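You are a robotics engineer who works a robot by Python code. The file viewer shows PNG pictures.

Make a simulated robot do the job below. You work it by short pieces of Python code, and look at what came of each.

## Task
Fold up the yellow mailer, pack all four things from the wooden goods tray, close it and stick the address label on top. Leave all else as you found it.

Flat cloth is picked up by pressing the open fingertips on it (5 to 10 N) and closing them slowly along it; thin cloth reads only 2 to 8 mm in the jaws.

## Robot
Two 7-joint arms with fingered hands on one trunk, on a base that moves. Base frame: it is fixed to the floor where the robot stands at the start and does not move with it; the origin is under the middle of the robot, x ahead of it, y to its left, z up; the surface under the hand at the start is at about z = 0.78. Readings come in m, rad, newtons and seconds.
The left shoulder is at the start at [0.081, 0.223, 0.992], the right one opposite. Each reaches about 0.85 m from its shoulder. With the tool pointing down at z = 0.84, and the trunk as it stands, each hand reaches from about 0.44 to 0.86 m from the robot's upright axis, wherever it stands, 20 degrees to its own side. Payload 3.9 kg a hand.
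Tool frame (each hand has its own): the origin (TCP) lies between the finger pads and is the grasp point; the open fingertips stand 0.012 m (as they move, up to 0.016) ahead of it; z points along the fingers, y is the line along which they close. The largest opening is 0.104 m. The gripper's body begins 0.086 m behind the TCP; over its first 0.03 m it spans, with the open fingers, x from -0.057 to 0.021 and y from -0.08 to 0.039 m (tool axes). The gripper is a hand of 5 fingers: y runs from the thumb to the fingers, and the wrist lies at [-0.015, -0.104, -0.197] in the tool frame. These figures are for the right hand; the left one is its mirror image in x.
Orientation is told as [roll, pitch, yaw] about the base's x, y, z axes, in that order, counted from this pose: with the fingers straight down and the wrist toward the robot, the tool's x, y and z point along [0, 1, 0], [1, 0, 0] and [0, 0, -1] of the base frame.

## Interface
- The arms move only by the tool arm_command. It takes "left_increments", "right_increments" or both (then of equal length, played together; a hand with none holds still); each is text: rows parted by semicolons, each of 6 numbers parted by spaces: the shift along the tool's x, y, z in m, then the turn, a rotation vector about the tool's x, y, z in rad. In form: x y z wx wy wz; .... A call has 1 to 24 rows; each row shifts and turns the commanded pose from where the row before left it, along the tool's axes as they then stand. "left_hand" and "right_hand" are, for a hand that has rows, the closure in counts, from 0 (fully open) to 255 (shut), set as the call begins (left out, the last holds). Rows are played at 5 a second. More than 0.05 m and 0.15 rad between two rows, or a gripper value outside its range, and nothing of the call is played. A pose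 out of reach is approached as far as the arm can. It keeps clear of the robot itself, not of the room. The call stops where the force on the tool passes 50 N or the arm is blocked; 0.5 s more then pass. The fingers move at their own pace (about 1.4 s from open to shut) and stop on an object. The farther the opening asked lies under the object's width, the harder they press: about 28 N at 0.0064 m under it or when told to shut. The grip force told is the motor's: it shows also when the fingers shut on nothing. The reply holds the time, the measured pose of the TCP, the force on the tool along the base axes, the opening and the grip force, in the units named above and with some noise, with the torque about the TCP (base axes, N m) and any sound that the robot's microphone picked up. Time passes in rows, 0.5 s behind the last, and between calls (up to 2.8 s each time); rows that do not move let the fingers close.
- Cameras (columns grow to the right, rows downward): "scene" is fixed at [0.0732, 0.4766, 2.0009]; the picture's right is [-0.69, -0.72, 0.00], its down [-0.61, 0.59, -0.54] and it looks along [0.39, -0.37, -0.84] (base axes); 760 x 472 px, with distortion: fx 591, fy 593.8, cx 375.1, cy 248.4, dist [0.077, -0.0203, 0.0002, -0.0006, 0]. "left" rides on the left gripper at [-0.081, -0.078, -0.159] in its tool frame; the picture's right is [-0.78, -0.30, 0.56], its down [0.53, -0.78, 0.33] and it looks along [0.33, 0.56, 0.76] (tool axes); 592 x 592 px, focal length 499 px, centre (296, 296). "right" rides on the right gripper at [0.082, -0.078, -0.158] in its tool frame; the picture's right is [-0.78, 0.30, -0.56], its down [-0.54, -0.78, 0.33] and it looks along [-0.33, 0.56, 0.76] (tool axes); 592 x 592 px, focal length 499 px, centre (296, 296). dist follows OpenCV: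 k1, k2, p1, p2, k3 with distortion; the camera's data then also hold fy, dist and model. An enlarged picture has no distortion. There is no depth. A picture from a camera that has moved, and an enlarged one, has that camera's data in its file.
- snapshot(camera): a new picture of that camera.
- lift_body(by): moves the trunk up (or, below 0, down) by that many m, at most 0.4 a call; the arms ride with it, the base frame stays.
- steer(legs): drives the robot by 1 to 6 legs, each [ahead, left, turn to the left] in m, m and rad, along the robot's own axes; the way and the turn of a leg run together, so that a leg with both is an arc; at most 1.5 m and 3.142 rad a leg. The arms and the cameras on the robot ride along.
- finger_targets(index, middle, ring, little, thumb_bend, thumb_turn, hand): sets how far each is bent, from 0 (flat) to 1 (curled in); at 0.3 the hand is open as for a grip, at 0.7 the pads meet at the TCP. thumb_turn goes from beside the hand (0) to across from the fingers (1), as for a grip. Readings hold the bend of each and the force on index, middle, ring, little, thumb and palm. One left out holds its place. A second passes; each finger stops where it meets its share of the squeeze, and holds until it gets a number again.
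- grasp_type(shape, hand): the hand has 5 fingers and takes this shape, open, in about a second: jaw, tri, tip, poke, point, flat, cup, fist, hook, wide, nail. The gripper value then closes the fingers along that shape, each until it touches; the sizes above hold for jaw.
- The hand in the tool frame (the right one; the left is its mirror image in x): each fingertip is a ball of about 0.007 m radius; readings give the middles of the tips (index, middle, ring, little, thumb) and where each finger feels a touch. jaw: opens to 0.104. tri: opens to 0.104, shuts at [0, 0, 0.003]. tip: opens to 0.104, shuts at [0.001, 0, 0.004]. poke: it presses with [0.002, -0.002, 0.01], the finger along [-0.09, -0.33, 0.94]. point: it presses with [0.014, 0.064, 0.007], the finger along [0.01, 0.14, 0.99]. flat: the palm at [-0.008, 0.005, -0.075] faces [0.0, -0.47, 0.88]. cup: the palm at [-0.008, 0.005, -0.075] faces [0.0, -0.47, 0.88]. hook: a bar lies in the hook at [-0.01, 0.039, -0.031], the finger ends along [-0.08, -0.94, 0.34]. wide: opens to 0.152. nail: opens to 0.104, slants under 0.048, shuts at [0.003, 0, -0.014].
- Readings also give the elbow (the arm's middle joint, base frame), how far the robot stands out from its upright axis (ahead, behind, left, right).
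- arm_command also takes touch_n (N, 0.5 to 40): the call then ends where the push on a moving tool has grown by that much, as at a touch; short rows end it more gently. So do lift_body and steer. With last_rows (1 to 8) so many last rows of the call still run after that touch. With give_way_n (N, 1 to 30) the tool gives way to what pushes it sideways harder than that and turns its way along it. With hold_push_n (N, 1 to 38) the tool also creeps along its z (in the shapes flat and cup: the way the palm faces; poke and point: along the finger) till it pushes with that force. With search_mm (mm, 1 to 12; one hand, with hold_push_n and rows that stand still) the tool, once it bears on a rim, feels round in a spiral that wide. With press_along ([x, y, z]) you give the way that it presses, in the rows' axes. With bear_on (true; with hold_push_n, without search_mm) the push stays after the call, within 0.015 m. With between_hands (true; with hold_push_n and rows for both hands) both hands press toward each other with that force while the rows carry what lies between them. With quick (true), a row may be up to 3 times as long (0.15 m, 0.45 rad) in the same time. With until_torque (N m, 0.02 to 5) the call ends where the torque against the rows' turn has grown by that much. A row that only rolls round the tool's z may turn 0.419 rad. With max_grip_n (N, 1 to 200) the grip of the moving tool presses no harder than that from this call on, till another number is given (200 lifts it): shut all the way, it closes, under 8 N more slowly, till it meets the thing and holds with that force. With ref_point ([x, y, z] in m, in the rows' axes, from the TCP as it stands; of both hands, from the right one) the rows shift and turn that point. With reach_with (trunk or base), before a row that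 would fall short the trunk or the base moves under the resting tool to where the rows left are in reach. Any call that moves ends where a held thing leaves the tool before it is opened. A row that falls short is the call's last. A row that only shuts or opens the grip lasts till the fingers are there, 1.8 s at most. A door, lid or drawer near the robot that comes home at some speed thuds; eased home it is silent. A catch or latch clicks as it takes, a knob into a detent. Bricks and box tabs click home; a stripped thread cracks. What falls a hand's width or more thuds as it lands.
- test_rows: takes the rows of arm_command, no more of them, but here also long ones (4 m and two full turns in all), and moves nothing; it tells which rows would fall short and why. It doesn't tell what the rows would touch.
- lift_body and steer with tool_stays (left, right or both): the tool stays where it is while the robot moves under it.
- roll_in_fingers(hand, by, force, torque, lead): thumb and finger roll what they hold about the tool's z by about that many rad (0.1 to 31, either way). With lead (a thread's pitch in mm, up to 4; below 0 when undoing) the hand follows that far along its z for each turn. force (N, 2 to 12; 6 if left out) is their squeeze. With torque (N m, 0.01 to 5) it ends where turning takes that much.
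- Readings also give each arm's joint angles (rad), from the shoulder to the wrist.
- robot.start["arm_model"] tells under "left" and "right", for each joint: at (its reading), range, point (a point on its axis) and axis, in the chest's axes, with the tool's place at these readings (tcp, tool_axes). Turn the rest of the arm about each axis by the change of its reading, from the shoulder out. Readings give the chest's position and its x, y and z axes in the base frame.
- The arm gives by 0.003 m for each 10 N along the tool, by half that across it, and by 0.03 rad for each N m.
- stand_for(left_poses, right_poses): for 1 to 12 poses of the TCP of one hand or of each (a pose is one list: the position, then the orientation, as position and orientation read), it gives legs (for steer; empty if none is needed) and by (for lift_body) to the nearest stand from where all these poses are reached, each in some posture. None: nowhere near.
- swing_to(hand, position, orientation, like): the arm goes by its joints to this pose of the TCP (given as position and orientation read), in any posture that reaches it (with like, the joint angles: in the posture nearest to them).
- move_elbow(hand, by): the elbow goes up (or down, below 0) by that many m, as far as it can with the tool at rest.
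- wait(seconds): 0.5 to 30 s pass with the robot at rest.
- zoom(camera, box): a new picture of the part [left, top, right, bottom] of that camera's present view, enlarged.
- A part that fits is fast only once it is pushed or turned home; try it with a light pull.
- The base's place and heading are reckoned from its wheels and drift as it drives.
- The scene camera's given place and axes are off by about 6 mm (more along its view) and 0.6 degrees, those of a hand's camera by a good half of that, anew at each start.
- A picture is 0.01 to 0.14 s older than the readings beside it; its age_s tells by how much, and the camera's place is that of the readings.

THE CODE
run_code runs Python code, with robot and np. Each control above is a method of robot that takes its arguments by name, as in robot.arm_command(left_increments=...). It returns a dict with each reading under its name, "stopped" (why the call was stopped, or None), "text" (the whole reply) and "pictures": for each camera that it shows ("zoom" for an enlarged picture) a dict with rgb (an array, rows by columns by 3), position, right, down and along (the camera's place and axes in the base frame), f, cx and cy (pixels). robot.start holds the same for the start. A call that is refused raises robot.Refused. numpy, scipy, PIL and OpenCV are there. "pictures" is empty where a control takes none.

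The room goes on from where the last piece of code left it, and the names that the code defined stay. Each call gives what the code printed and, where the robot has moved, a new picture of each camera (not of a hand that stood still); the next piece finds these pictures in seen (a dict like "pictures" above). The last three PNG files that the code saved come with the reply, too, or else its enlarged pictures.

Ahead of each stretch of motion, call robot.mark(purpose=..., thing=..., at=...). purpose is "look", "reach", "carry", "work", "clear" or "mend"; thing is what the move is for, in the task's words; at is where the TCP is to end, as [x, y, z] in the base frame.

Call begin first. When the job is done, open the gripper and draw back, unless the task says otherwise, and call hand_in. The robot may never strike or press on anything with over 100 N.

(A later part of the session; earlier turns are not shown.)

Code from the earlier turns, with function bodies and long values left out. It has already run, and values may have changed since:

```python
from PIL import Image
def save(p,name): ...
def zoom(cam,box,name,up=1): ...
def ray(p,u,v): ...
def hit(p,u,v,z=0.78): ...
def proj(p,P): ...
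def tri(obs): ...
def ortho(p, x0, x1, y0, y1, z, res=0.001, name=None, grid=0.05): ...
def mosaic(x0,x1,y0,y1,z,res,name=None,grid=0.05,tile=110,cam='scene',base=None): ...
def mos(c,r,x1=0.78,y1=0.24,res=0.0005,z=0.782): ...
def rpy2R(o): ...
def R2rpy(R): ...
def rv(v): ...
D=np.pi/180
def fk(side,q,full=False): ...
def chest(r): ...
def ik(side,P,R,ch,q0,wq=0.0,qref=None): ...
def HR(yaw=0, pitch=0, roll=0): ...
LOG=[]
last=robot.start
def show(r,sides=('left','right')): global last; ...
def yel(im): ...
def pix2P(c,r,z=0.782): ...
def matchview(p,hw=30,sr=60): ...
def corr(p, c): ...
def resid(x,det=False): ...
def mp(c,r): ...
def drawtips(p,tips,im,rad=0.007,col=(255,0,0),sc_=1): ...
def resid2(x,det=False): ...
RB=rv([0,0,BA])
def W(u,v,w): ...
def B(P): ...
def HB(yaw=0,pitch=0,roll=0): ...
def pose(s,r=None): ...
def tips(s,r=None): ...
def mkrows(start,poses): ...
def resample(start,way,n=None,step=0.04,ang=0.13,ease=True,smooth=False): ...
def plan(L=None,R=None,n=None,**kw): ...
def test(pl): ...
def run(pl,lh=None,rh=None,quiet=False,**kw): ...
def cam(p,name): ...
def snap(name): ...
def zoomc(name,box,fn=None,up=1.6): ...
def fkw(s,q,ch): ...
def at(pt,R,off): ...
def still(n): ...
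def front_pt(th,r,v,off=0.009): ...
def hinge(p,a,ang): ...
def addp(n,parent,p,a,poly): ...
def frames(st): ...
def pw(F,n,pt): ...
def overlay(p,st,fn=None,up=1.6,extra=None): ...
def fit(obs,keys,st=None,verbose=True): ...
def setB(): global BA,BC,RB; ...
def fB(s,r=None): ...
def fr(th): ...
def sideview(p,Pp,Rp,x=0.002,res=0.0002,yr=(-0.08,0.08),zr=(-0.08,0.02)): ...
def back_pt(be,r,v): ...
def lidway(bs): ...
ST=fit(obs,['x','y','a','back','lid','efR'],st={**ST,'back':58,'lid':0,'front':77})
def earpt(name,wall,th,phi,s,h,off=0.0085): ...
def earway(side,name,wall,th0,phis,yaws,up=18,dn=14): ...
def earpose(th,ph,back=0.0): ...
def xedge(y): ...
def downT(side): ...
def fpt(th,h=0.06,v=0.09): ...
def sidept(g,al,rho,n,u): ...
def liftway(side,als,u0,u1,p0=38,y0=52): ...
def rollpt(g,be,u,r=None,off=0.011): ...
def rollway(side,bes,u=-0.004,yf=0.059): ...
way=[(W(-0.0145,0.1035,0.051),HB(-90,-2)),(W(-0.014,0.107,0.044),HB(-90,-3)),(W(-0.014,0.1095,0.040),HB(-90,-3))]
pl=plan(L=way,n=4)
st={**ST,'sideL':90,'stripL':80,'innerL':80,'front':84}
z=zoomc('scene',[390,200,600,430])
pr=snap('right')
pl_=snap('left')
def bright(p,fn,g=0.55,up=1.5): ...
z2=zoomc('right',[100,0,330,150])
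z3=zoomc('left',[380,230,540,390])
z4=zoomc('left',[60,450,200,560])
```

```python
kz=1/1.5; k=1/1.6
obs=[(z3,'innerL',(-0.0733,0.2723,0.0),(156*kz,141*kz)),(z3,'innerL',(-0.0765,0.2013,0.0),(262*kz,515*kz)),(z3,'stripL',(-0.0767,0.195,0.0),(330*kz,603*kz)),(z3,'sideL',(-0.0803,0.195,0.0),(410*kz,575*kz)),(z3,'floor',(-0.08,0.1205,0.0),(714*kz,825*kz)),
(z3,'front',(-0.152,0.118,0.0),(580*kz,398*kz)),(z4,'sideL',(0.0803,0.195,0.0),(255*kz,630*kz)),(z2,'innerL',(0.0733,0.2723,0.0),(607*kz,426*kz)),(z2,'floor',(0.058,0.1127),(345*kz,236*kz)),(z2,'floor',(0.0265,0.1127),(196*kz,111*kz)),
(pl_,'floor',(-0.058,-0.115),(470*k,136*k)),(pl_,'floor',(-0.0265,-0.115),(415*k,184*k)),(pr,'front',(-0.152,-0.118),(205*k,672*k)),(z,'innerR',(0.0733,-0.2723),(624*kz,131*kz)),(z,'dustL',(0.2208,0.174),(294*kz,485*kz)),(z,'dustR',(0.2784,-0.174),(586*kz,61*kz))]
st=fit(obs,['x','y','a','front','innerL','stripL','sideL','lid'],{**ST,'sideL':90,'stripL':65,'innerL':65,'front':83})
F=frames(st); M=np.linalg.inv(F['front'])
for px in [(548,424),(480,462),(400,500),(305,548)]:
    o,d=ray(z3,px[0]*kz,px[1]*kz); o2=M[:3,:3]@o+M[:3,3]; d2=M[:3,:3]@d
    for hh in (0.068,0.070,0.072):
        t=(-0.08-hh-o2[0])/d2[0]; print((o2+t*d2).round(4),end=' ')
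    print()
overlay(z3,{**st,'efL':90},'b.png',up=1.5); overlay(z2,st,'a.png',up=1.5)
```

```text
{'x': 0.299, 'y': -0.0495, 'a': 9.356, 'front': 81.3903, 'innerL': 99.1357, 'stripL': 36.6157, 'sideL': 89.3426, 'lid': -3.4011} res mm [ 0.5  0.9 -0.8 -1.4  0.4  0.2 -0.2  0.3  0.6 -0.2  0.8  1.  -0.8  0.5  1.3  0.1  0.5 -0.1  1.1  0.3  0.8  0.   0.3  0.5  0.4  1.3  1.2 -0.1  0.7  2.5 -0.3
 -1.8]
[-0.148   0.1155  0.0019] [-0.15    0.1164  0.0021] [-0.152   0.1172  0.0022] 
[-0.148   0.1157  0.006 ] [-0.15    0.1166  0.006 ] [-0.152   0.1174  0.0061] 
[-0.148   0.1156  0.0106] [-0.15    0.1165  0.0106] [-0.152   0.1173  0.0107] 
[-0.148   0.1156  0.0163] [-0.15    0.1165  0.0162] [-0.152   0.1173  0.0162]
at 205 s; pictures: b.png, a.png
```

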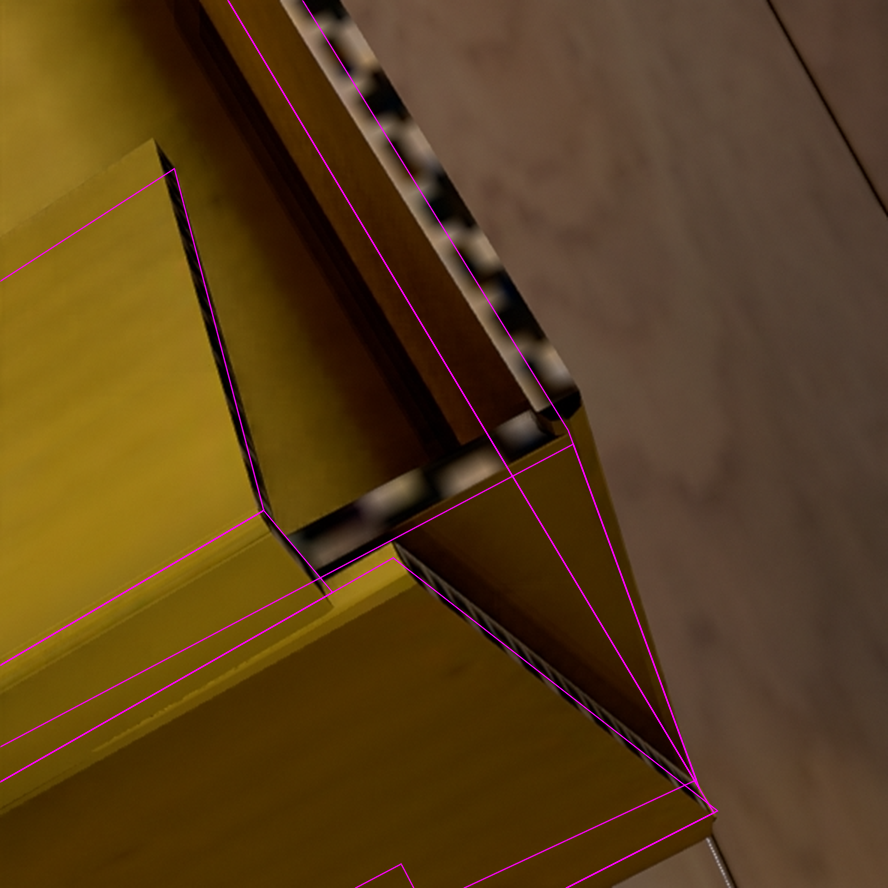

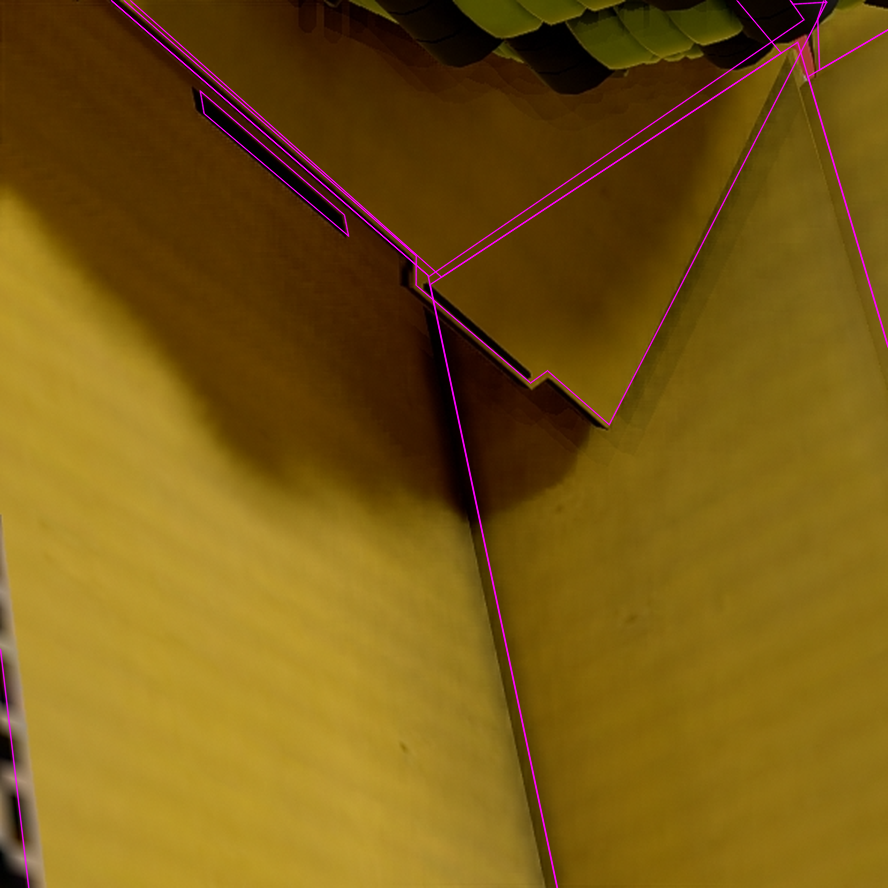

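```python
ST.update(st); setB()
robot.mark(purpose="work",thing="left inner wall of the yellow mailer, pressed against the ears",at=[float(x) for x in pose('left')[0]])
r=show(robot.arm_command(left_increments=still(10),left_hand=255,max_grip_n=25,hold_push_n=8),['left','right'])
print(fB('left'),fB('right'),B(tips('left')).round(3),r['left_gripper_force'])
pl_=snap('left'); overlay(pl_,ST,'c.png'); z3=zoomc('left',[380,230,540,390]); bright(z3,'b.png',0.7); pr=snap('right'); overlay(pr,ST,'a.png')
```

```text
>> left joints allow a turn about the tool's z of : [2.793, -2.967]
left t=207.8 P [0.2646 0.0492 0.8353] rpy [  0.9   1.3 -80.2] F [-1.0, -0.5, 7.8] w 0.0391 ff [3.3, 2.8, 1.0, 0.1, 3.5, 0.1]
right t=207.8 P [ 0.3397 -0.1459  0.8238] rpy [-20.5 -16.7  68.4] F [0.7, 0.4, -0.3] w 0.0 ff [11.0, 16.4, 0.1, 0.1, 27.1, 0.1]
[-0.8 -0.3  7.6] [0.7 0.3 0.3] [[-0.023  0.077  0.051]
 [-0.007  0.075  0.053]
 [ 0.009  0.081  0.057]
 [ 0.025  0.079  0.069]
 [-0.019  0.128  0.055]] 5.3
at 208 s; pictures: scene, c.png, b.png, a.png
```

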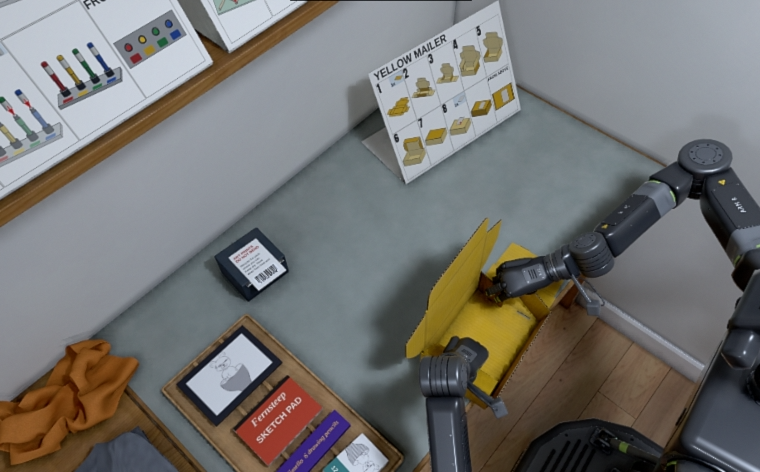

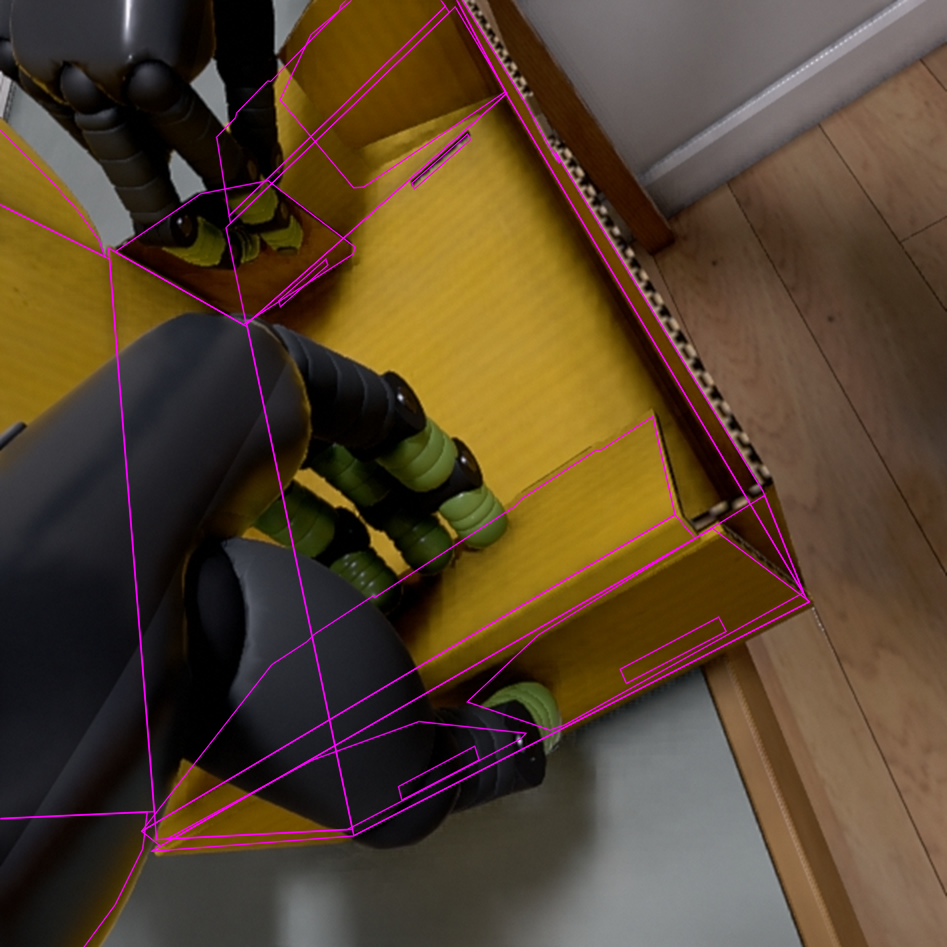

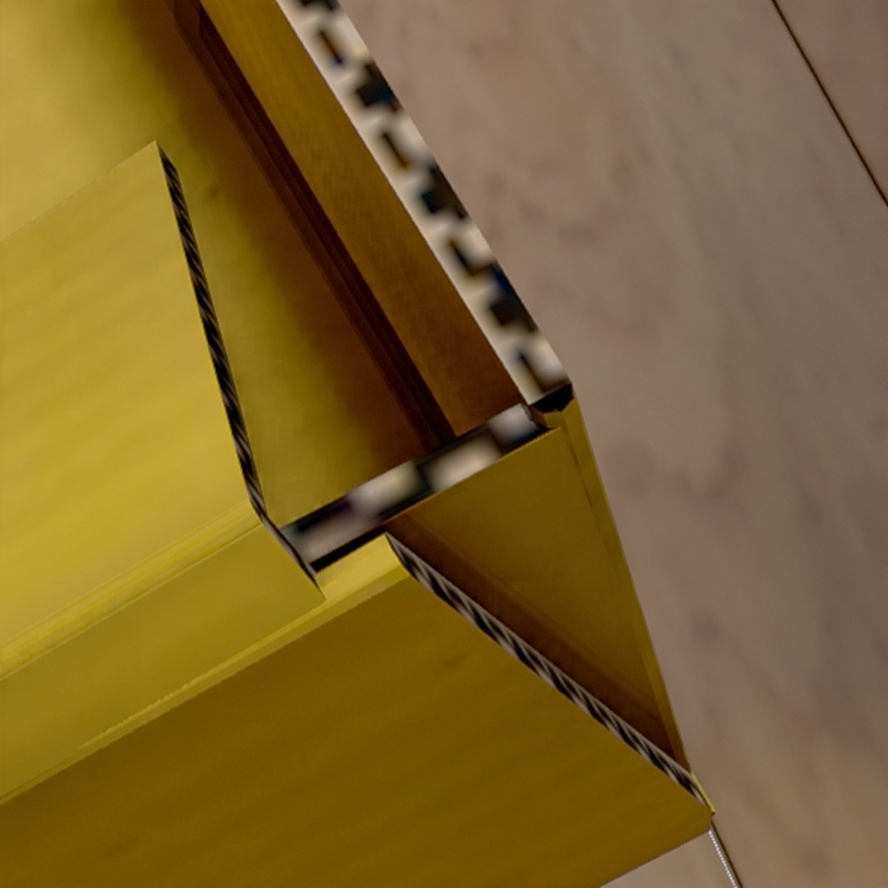

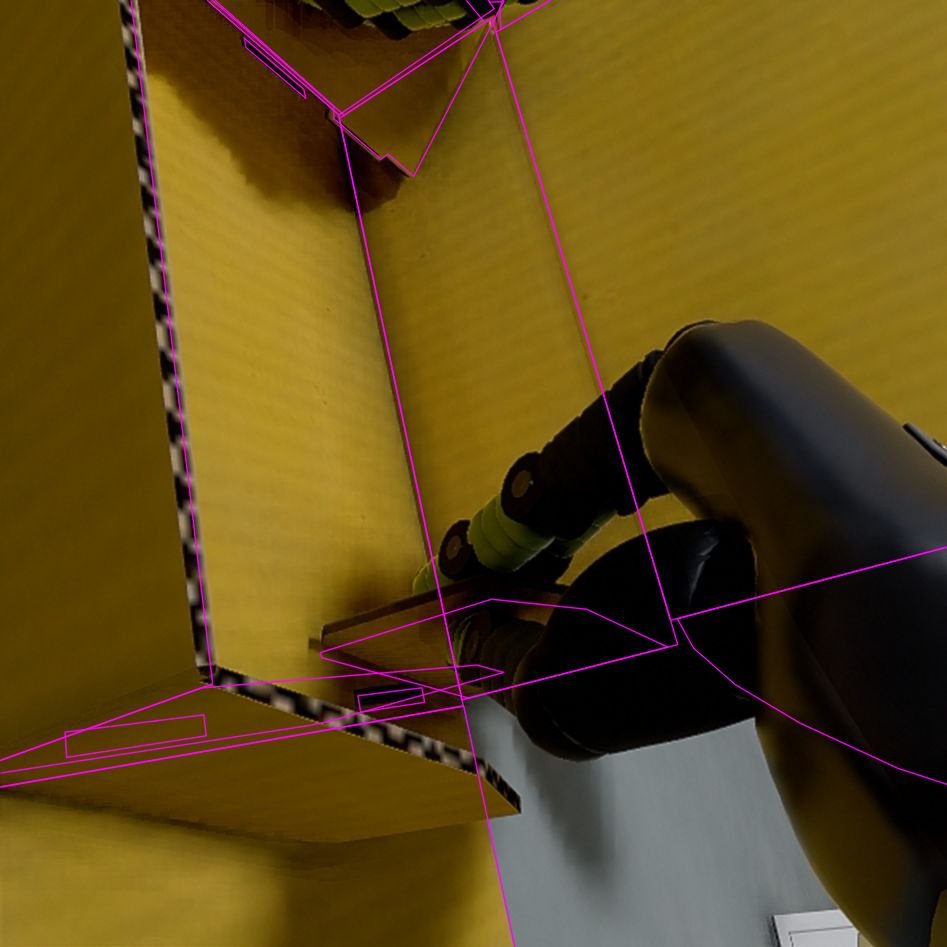

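```python
PL,RL=pose('left')
tgt=(PL+RB@np.array([0,0.003,-0.012]),RL)
pl=plan(L=[tgt],n=3); pl['left']+= [tgt]*12
r=run(pl); print(fB('left'),fB('right'),B(tips('left')).round(3),r['left_gripper_force'])
pl_=snap('left'); overlay(pl_,ST,'c.png'); z3=zoomc('left',[380,230,540,390]); bright(z3,'b.png',0.7); pr=snap('right'); overlay(pr,ST,'a.png')
```

```text
>> left joints allow a turn about the tool's z of : [2.793, -2.967]
left t=210.8 P [0.2635 0.0492 0.8302] rpy [  1.3   0.1 -80.1] F [-0.3, -1.8, 23.3] w 0.0404 ff [10.6, 4.1, 3.9, 0.0, 4.3, 0.0]
   left B [-0.0189  0.1031  0.0512] err mm [-0.6 -3.   6.9] deg 1.2 q [ 0.97  0.68 -0.61  1.92  1.49 -1.57 -0.62] elbow [0.0337, 0.3064, 0.8848]
[-0.3 -2.6 22.7] [1.3 0.5 0. ] [[-0.024  0.077  0.048]
 [-0.008  0.075  0.049]
 [ 0.009  0.08   0.052]
 [ 0.024  0.079  0.064]
 [-0.02   0.129  0.05 ]] 5.2
at 211 s; pictures: scene, left, c.png, b.png, a.png
```

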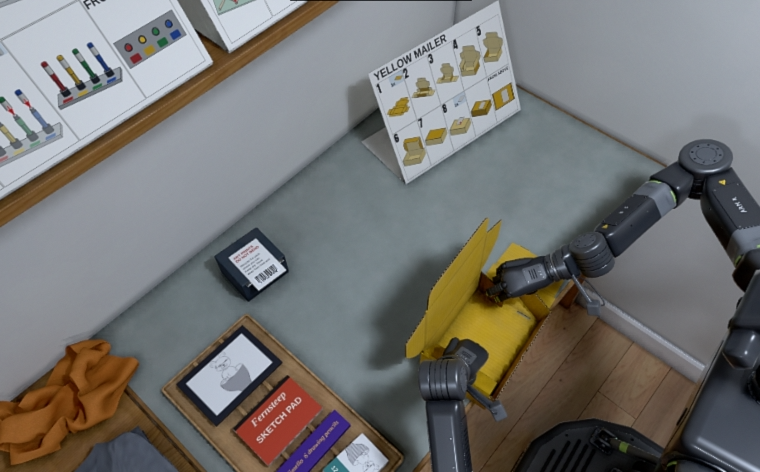

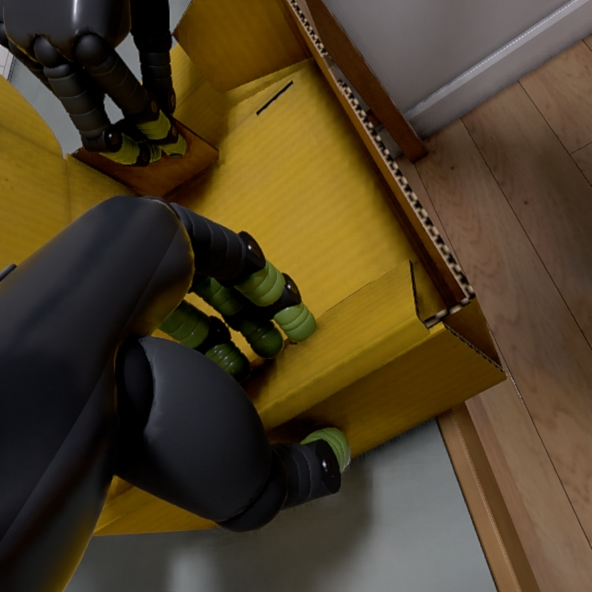

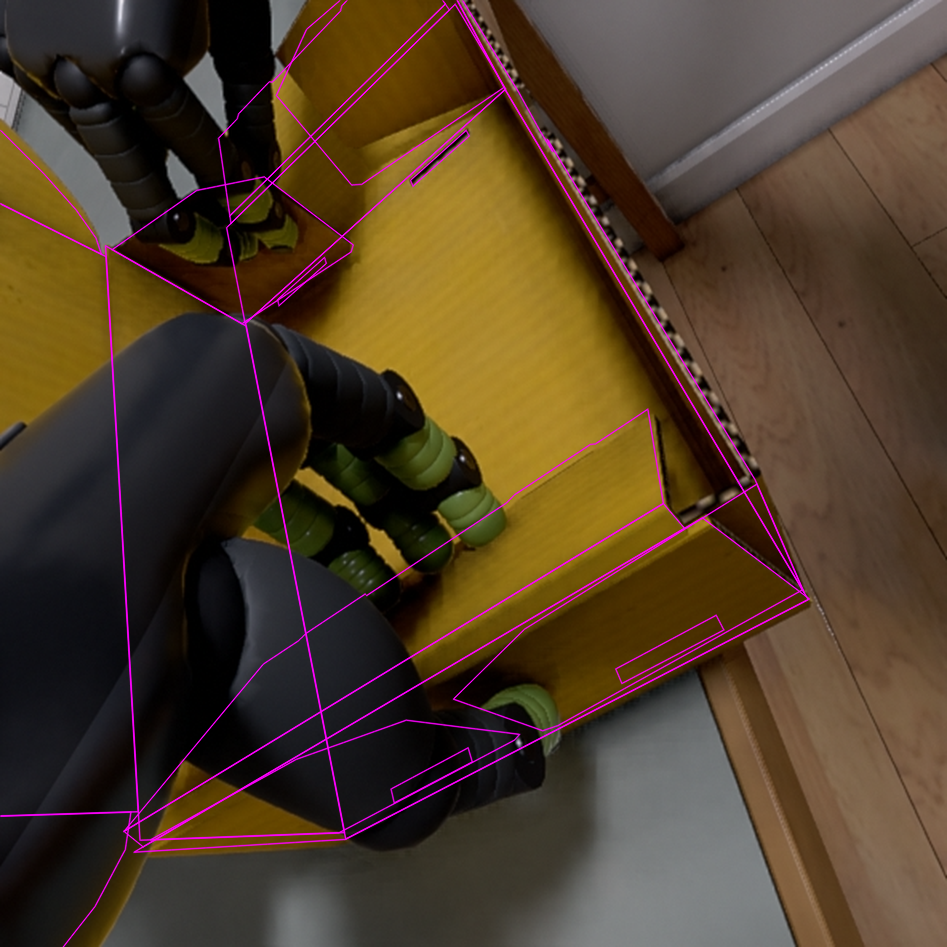

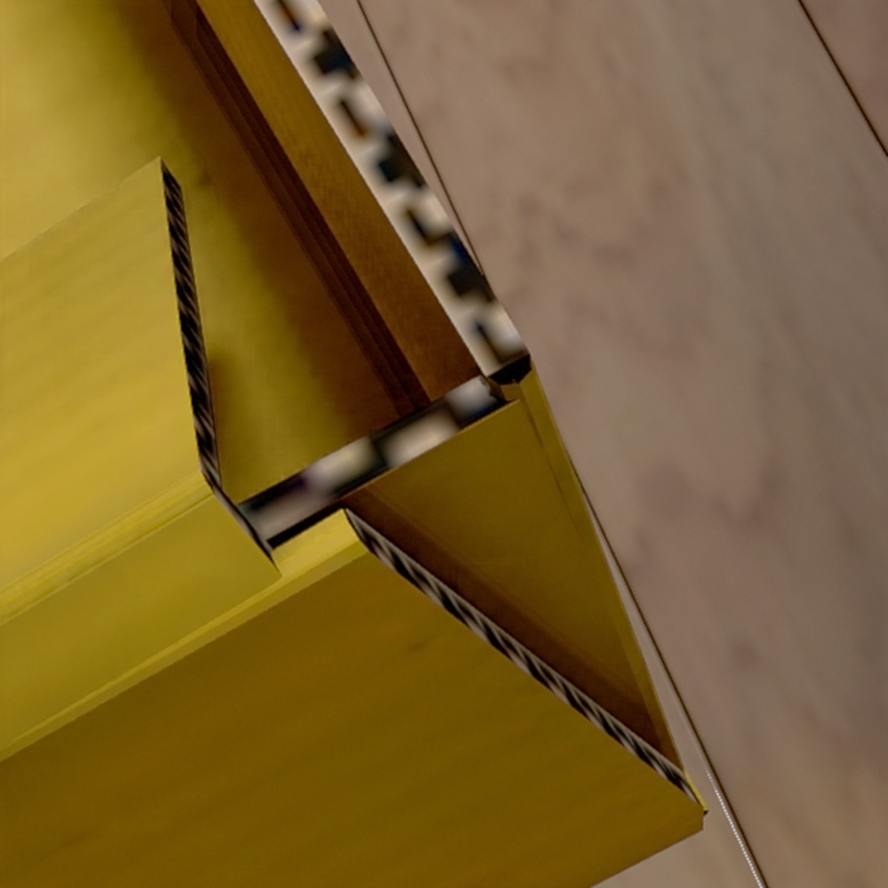

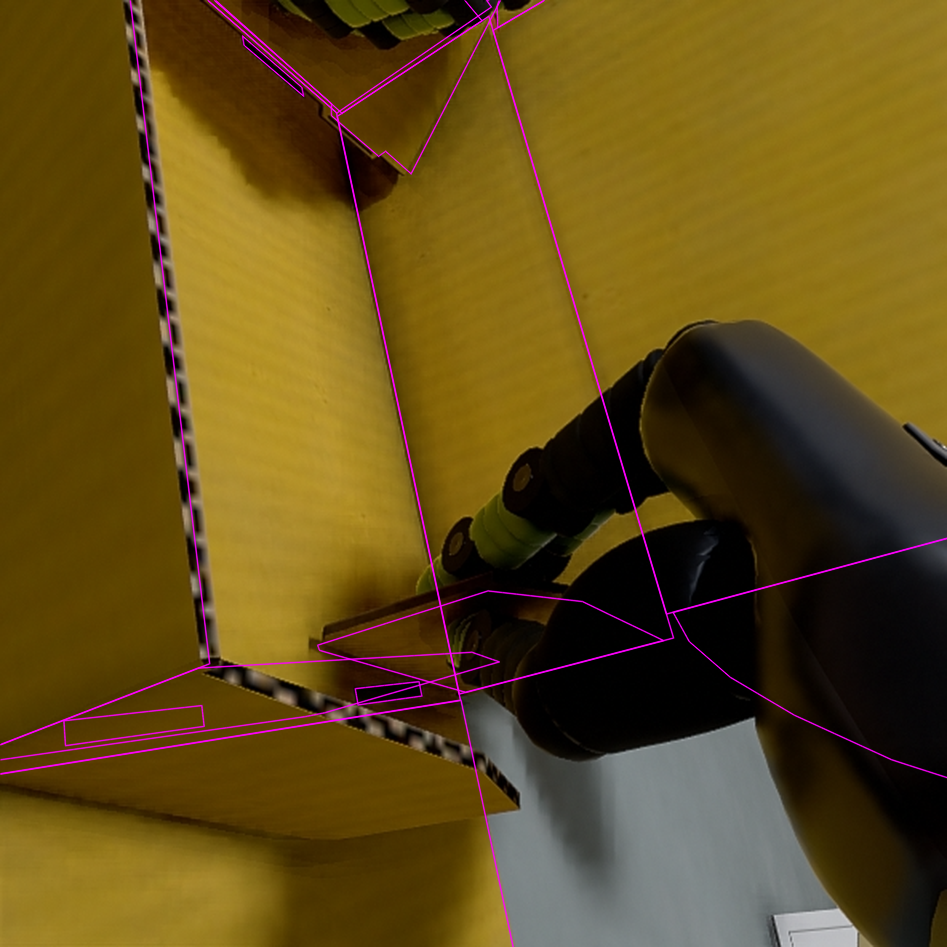

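```python
z2=zoomc('right',[270,0,345,60]); bright(z2,'a.png',0.6)
z5=zoomc('scene',[405,335,455,375]); bright(z5,'b.png',0.7,up=1.3)
z6=zoomc('left',[400,290,475,365]); bright(z6,'c.png',0.7)
for nm,p in (('r',z2),('s',z5),('l',z6)):
    for sg,inn in ((37,101),(60,78),(90,48)):
        F=frames({**ST,'stripL':sg,'innerL':inn}); uu=-0.0765 if nm=='l' else 0.0765; up=1.3 if nm=='s' else 1.5
        print(nm,sg,[(proj(p,pw(F,n,(uu,vv,t)))[0]*up).round(0).tolist() for n,vv,t in (('sideL',0.195,0.0),('innerL',0.2013,0.0),('innerL',0.2013,0.0015),('innerL',0.21,0.0))])
```

```text
r 37 [[393.0, -24.0], [527.0, 0.0], [504.0, -5.0], [443.0, 164.0]]
r 60 [[393.0, -24.0], [503.0, 48.0], [480.0, 43.0], [419.0, 211.0]]
r 90 [[393.0, -24.0], [452.0, 97.0], [430.0, 92.0], [369.0, 260.0]]
s 37 [[380.0, 284.0], [409.0, 229.0], [404.0, 239.0], [431.0, 215.0]]
s 60 [[380.0, 284.0], [415.0, 225.0], [410.0, 235.0], [437.0, 211.0]]
s 90 [[380.0, 284.0], [418.0, 230.0], [413.0, 239.0], [439.0, 215.0]]
l 37 [[347.0, 529.0], [132.0, 238.0], [169.0, 288.0], [136.0, 123.0]]
l 60 [[347.0, 529.0], [134.0, 204.0], [170.0, 254.0], [138.0, 93.0]]
l 90 [[347.0, 529.0], [170.0, 214.0], [206.0, 263.0], [172.0, 105.0]]
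at 211 s; pictures: a.png, b.png, c.png
```

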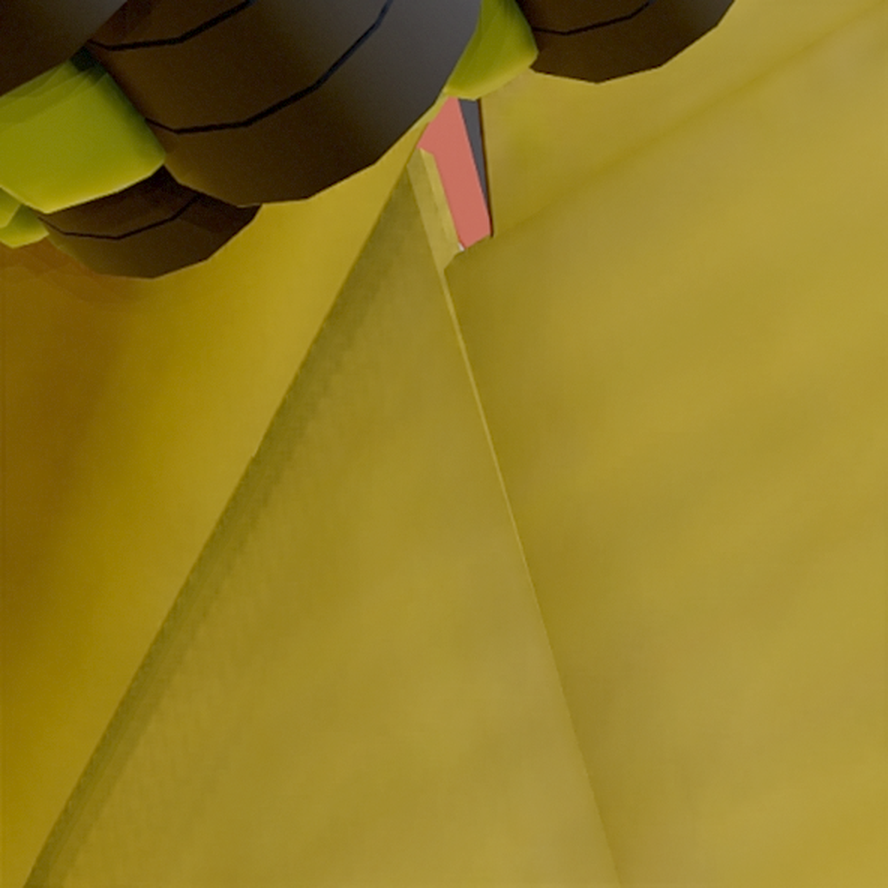

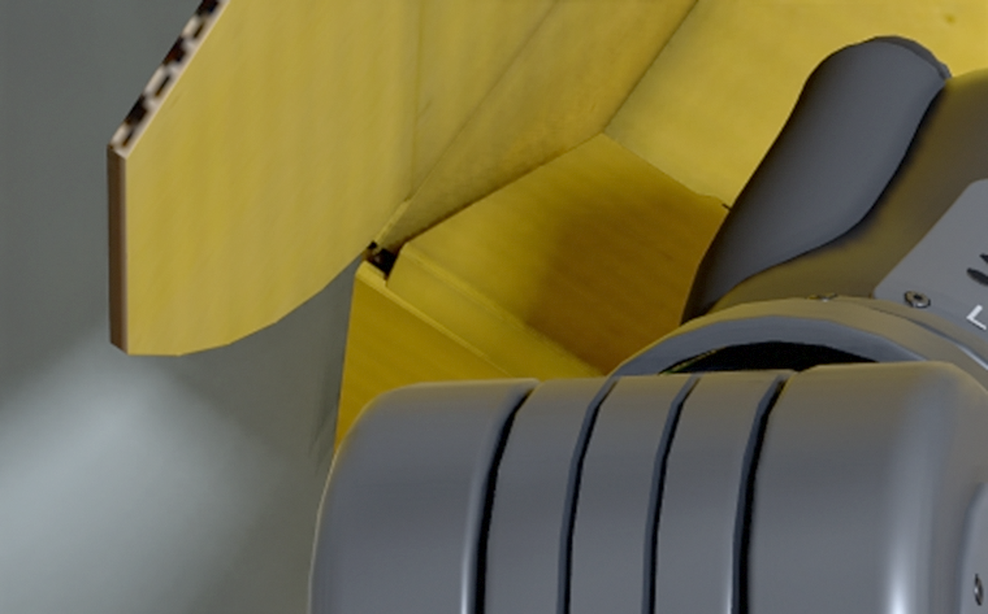

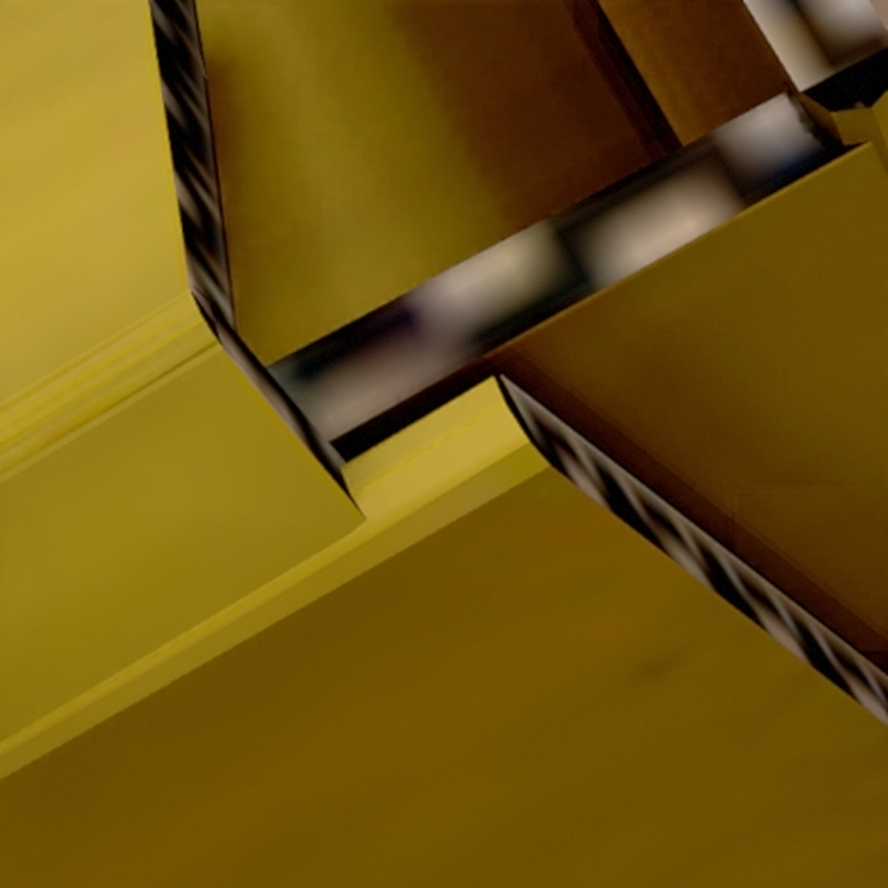

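```python
ST.update(stripL=33,innerL=105,front=82,efR=70)
PR,RR=pose('right')
way=[(PR+np.array([0,0,0.03]),RR),(W(0.012,-0.112,0.115),RB@rv([0,-22*D,0])@HR(42)),(W(-0.015,-0.112,0.128),HB(12,12)),(W(-0.028,-0.108,0.118),HB(-10,10))]
pl=plan(R=way,step=0.03,smooth=True); print(len(pl['right'])); t=test(pl)
q=np.array(last['right_joint angles'])
for P,R in pl['right']+[(W(-0.028,-0.108,0.06),HB(-10,10))]:
    q,e,m,pts=ik('right',P,R,chest(last),q,wq=0.0); print(B(P).round(3),q.round(2),round(e,4),m.min().round(2),'elbow',pts[3].round(2),'wrist',pts[5].round(2))
print([ (l['right_shape'],l['right_fingertips']) for l in LOG if l.get('right_shape') in('wide','hook')][:2])
```

```text
12
every row is in reach
right fingertips at the last pose, as now bent (base frame): [[0.291, -0.151, 0.893], [0.297, -0.168, 0.894], [0.274, -0.183, 0.961], [0.272, -0.195, 0.966], [0.284, -0.163, 0.895]]
[ 0.024 -0.102  0.059] [ 1.63  0.88 -1.7   2.2   0.58 -0.74  0.64] 0.0 0.31 elbow [ 0.18 -0.57  1.03] wrist [ 0.23 -0.27  0.99]
[ 0.024 -0.103  0.082] [ 1.69  0.88 -1.68  2.22  0.65 -0.79  0.65] 0.0 0.29 elbow [ 0.19 -0.57  1.04] wrist [ 0.23 -0.27  1.01]
[ 0.017 -0.109  0.105] [ 1.73  0.88 -1.63  2.27  0.7  -0.93  0.76] 0.0 0.24 elbow [ 0.19 -0.57  1.05] wrist [ 0.22 -0.26  1.04]
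[ 0.01  -0.112  0.116] [ 1.74  0.86 -1.59  2.3   0.72 -1.05  0.88] 0.0 0.21 elbow [ 0.19 -0.56  1.06] wrist [ 0.21 -0.26  1.05]
[ 0.004 -0.113  0.121] [ 1.75  0.84 -1.56  2.32  0.73 -1.16  1.01] 0.0 0.19 elbow [ 0.19 -0.56  1.06] wrist [ 0.2  -0.25  1.06]
[-0.002 -0.113  0.125] [ 1.75  0.81 -1.54  2.34  0.74 -1.26  1.14] 0.0 0.17 elbow [ 0.2  -0.55  1.06] wrist [ 0.19 -0.25  1.07]
[-0.008 -0.113  0.127] [ 1.75  0.78 -1.52  2.35  0.77 -1.36  1.26] 0.0 0.16 elbow [ 0.21 -0.54  1.06] wrist [ 0.18 -0.24  1.07]
[-0.014 -0.112  0.128] [ 1.75  0.75 -1.5   2.35  0.79 -1.45  1.38] 0.0 0.16 elbow [ 0.21 -0.53  1.06] wrist [ 0.18 -0.23  1.08]
[-0.019 -0.111  0.127] [ 1.75  0.69 -1.5   2.36  0.8  -1.58  1.51] 0.0 0.16 elbow [ 0.22 -0.51  1.06] wrist [ 0.17 -0.22  1.08]
[-0.023 -0.11   0.124] [ 1.75  0.61 -1.5   2.35  0.81 -1.72  1.64] 0.0 0.17 elbow [ 0.23 -0.49  1.06] wrist [ 0.16 -0.2   1.08]
[-0.026 -0.109  0.12 ] [ 1.75  0.55 -1.51  2.33  0.82 -1.82  1.75] 0.0 0.18 elbow [ 0.24 -0.47  1.06] wrist [ 0.15 -0.18  1.07]
[-0.028 -0.108  0.118] [ 1.74  0.52 -1.51  2.31  0.83 -1.88  1.8 ] 0.0 0.13 elbow [ 0.24 -0.46  1.06] wrist [ 0.15 -0.17  1.07]
[-0.028 -0.108  0.06 ] [ 1.64  0.52 -1.64  2.31  0.66 -1.82  1.85] 0.0 0.19 elbow [ 0.24 -0.46  1.03] wrist [ 0.15 -0.17  1.02]
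[('hook', [[0.0084, 0.0344, -0.0156], [-0.0095, 0.0403, -0.0075], [-0.0278, 0.0321, -0.0157], [-0.0477, 0.026, -0.0287], [0.0506, 0.049, -0.0428]])]
at 211 s; pictures: scene
```

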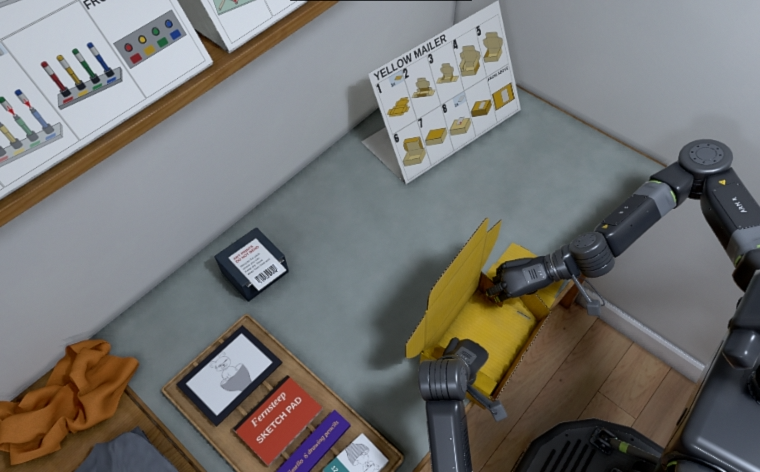

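```python
robot.mark(purpose="mend",thing="front and back wall of the yellow mailer, to be held upright together",at=[float(x) for x in way[-1][0]])
pl['right']=[(PR,RR)]+pl['right']
r=run(pl,rh=205); print(fB('left'),fB('right'))
r=show(robot.grasp_type(shape='wide',hand='right')); print(r['right_fingertips'],r['right_bend']); print(B(tips('right')).round(3))
st={**ST,'back':82,'ebR':82,'efR':88}
z=zoomc('scene',[390,200,600,430]); overlay(z,st,'a.png',up=1.5); pr=snap('right'); overlay(pr,st,'b.png'); pl_=snap('left'); overlay(pl_,st,'c.png')
```

```text
>> right joints allow a turn about the tool's z of : [1.047, -4.712]
right t=215.6 P [ 0.2888 -0.1575  0.8973] rpy [  0.1 -10.1  -0.7] F [0.7, 0.1, 0.5] w 0.0217 ff [0.0, 0.0, 0.0, 0.1, 0.0, 0.1]
   right B [-0.0276 -0.1049  0.1183] err mm [-0.1  3.1  0.3] deg 0.1 q [ 1.8   0.52 -1.56  2.32  0.87 -1.85  1.85] elbow [0.246, -0.4617, 1.0735]
[-0.8 -4.1 20. ] [ 0.7 -0.   0.5]
left t=216.5 P [0.2644 0.05   0.8294] rpy [  1.1   0.4 -80.1] F [0.0, -4.0, 20.3] w 0.0404 ff [10.0, 3.7, 3.9, 0.1, 4.1, 0.0]
right t=216.5 P [ 0.2889 -0.1578  0.8968] rpy [  0.  -10.2  -0.7] F [-0.2, -0.6, 0.7] w 0.1472 ff [0.0, 0.1, 0.0, 0.1, 0.1, 0.1]
[[0.0056, 0.0823, -0.0143], [-0.0114, 0.0792, -0.0107], [-0.0299, 0.0787, -0.014], [-0.0453, 0.0678, -0.0286], [-0.0015, -0.0808, -0.0127]] [0.15, 0.18, 0.16, 0.16, 0.0, 1.0]
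[[ 0.051 -0.113  0.146]
 [ 0.045 -0.13   0.142]
 [ 0.041 -0.148  0.146]
 [ 0.025 -0.161  0.158]
 [-0.108 -0.092  0.116]]
at 216 s; pictures: scene, right, a.png, b.png, c.png
```

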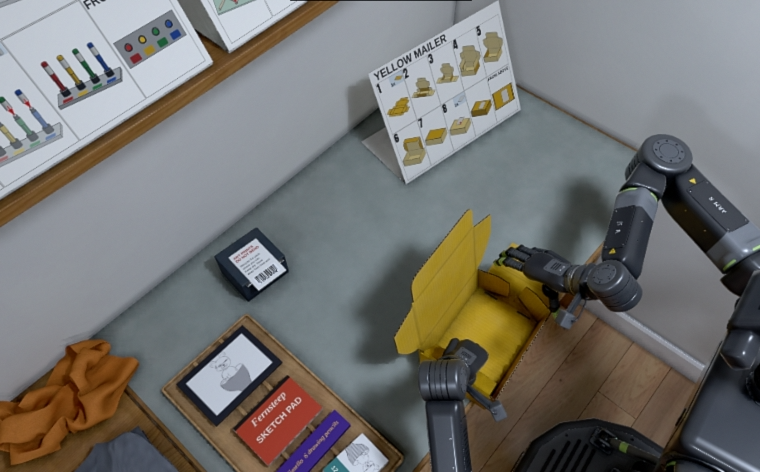

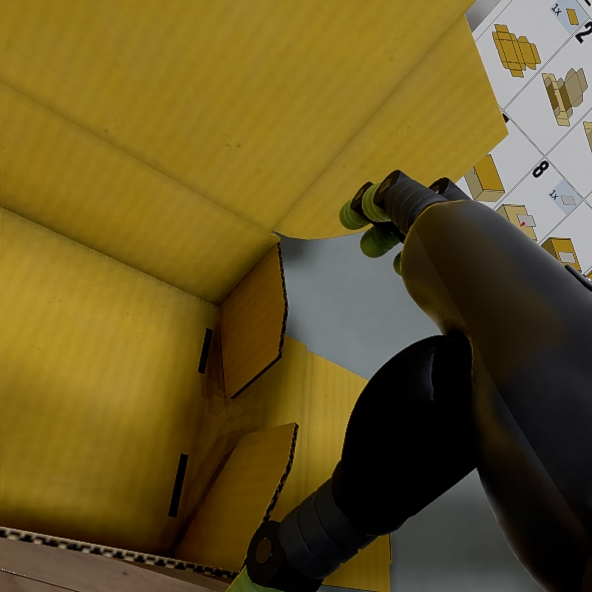

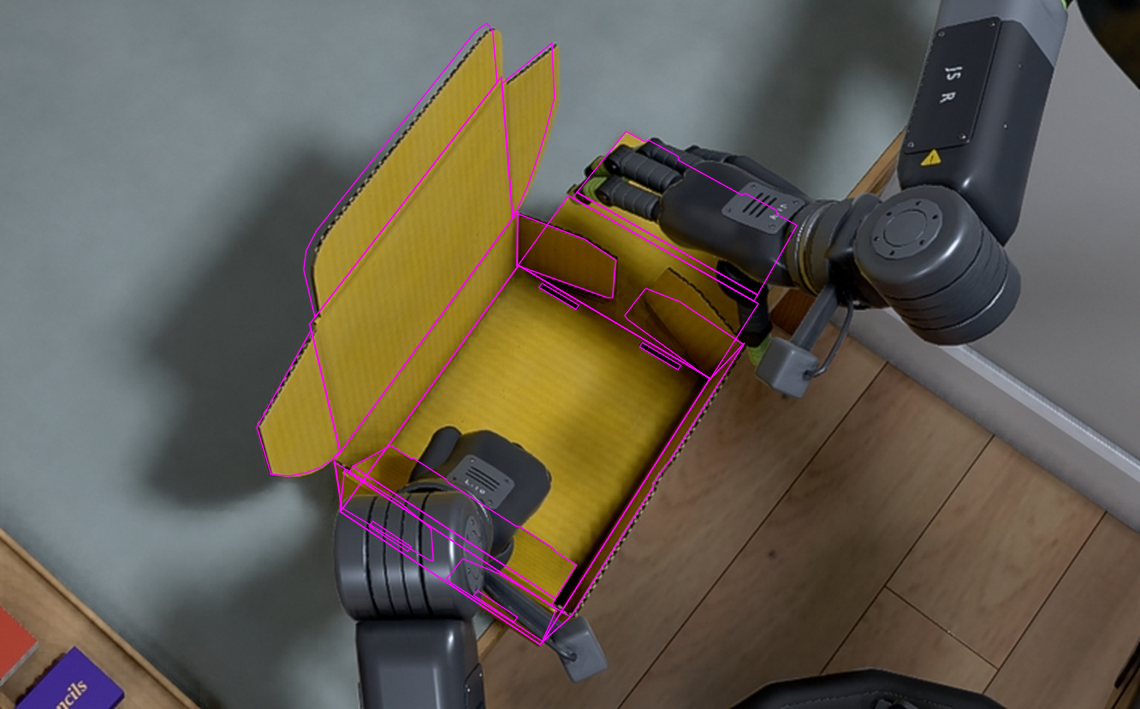

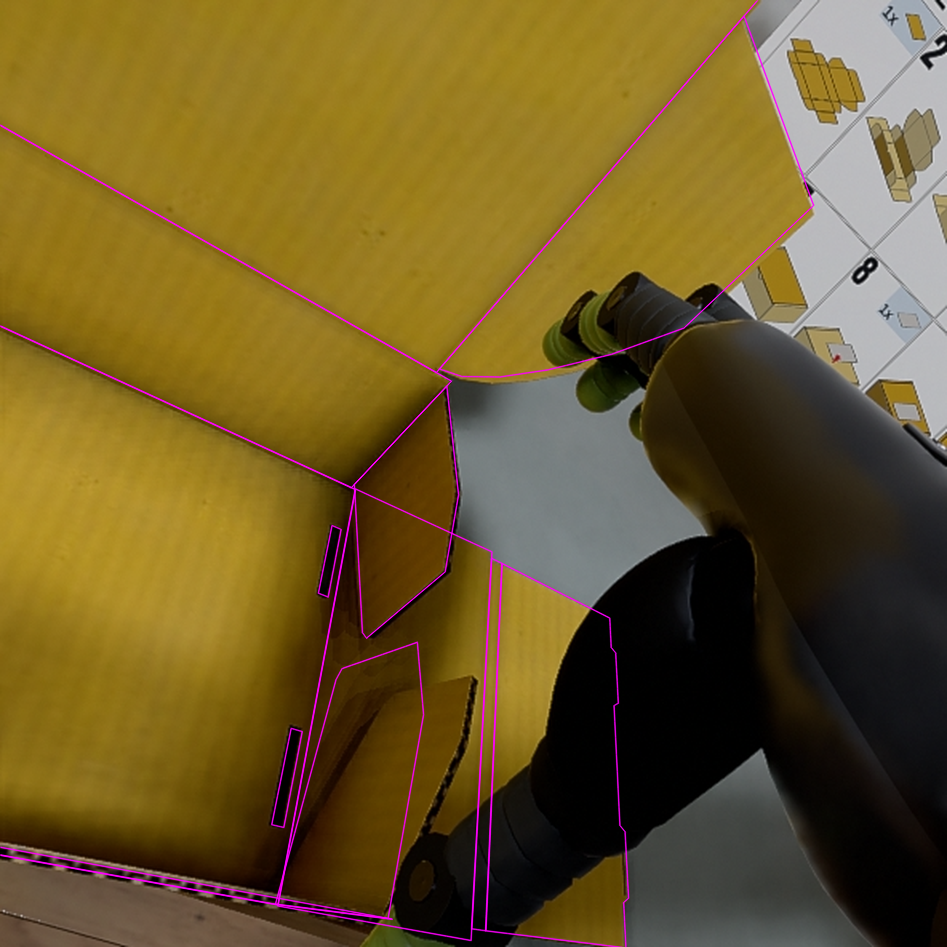

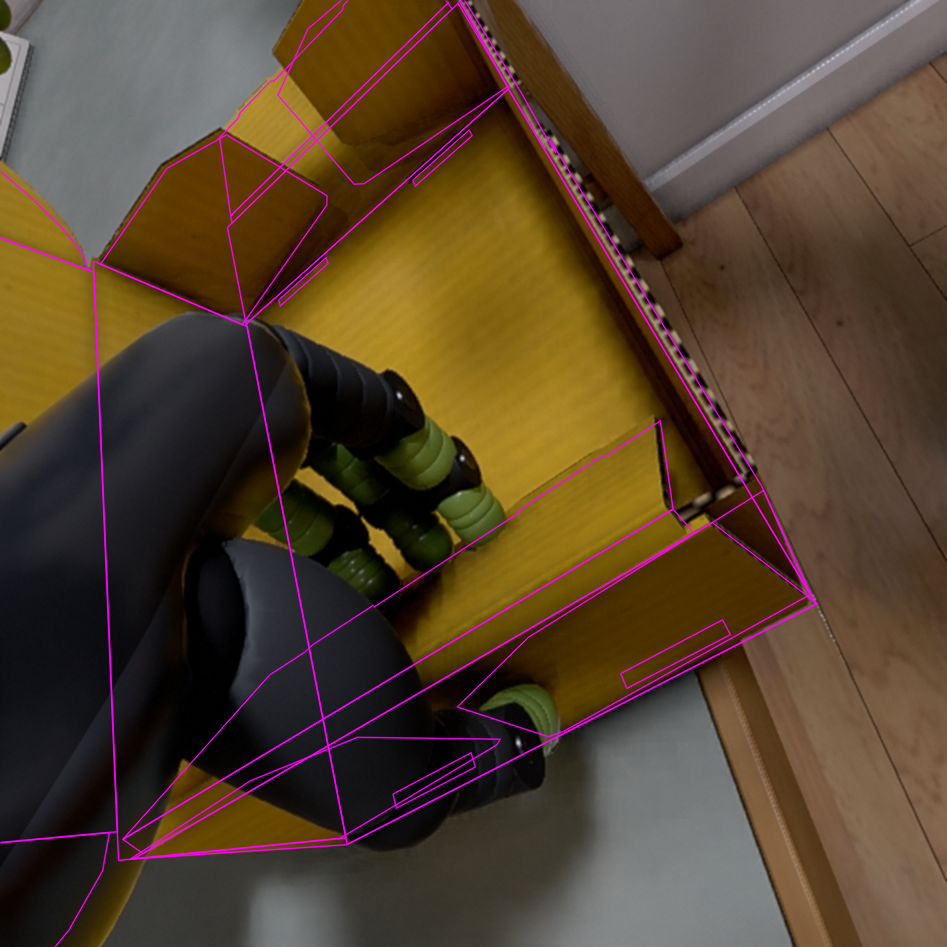

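```python
ST.update(back=82.3,ebR=82,efR=68)
MW=np.array(last['right_fingertips'][1])
way=[at((0.046,-0.1255,0.105),HB(-10,10),MW),at((0.045,-0.125,0.0845),HB(-10,10),MW),at((0.040,-0.125,0.081),HB(-10,10),MW),at((0.0355,-0.125,0.078),HB(-10,10),MW)]
pl={'right':resample(pose('right'),way[:2],n=5)+way[2:]}
t=test(pl)
r=run(pl); print(fB('left'),fB('right')); print(B(tips('right')).round(4),r.get('right_touch'))
st={**ST,'back':89}
z=zoomc('scene',[390,200,600,430]); overlay(z,st,'a.png',up=1.5); pr=snap('right'); overlay(pr,st,'b.png'); pl_=snap('left'); overlay(pl_,st,'c.png')
```

```text
every row is in reach
right fingertips at the last pose, as now bent (base frame): [[0.357, -0.15, 0.861], [0.355, -0.167, 0.856], [0.354, -0.186, 0.86], [0.341, -0.202, 0.873], [0.197, -0.157, 0.832]]
  >> right joints allow a turn about the tool's z of : [1.047, -4.712]
right t=218.3 P [ 0.2791 -0.1552  0.8333] rpy [ 0.1 -9.8 -0.7] F [0.9, 0.0, 1.9] w 0.1509 ff [0.0, 1.0, 0.0, 0.0, 0.1, 0.0]
   right B [-0.0368 -0.1011  0.0543] err mm [ 0.8 -0.4  0.6] deg 0.2 q [ 1.73  0.49 -1.75  2.33  0.7  -1.79  1.97] elbow [0.2483, -0.4508, 1.051]
[-0.4 -2.9 18.5] [ 0.9 -0.1  1.9]
[[ 0.0424 -0.1093  0.0818]
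 [ 0.0408 -0.1252  0.0825]
 [ 0.0363 -0.1417  0.0852]
 [ 0.0221 -0.157   0.1014]
 [-0.121  -0.0854  0.0548]] [None, [-0.0107, 0.0841, -0.0082], None, None, None]
at 218 s; pictures: scene, right, a.png, b.png, c.png
```

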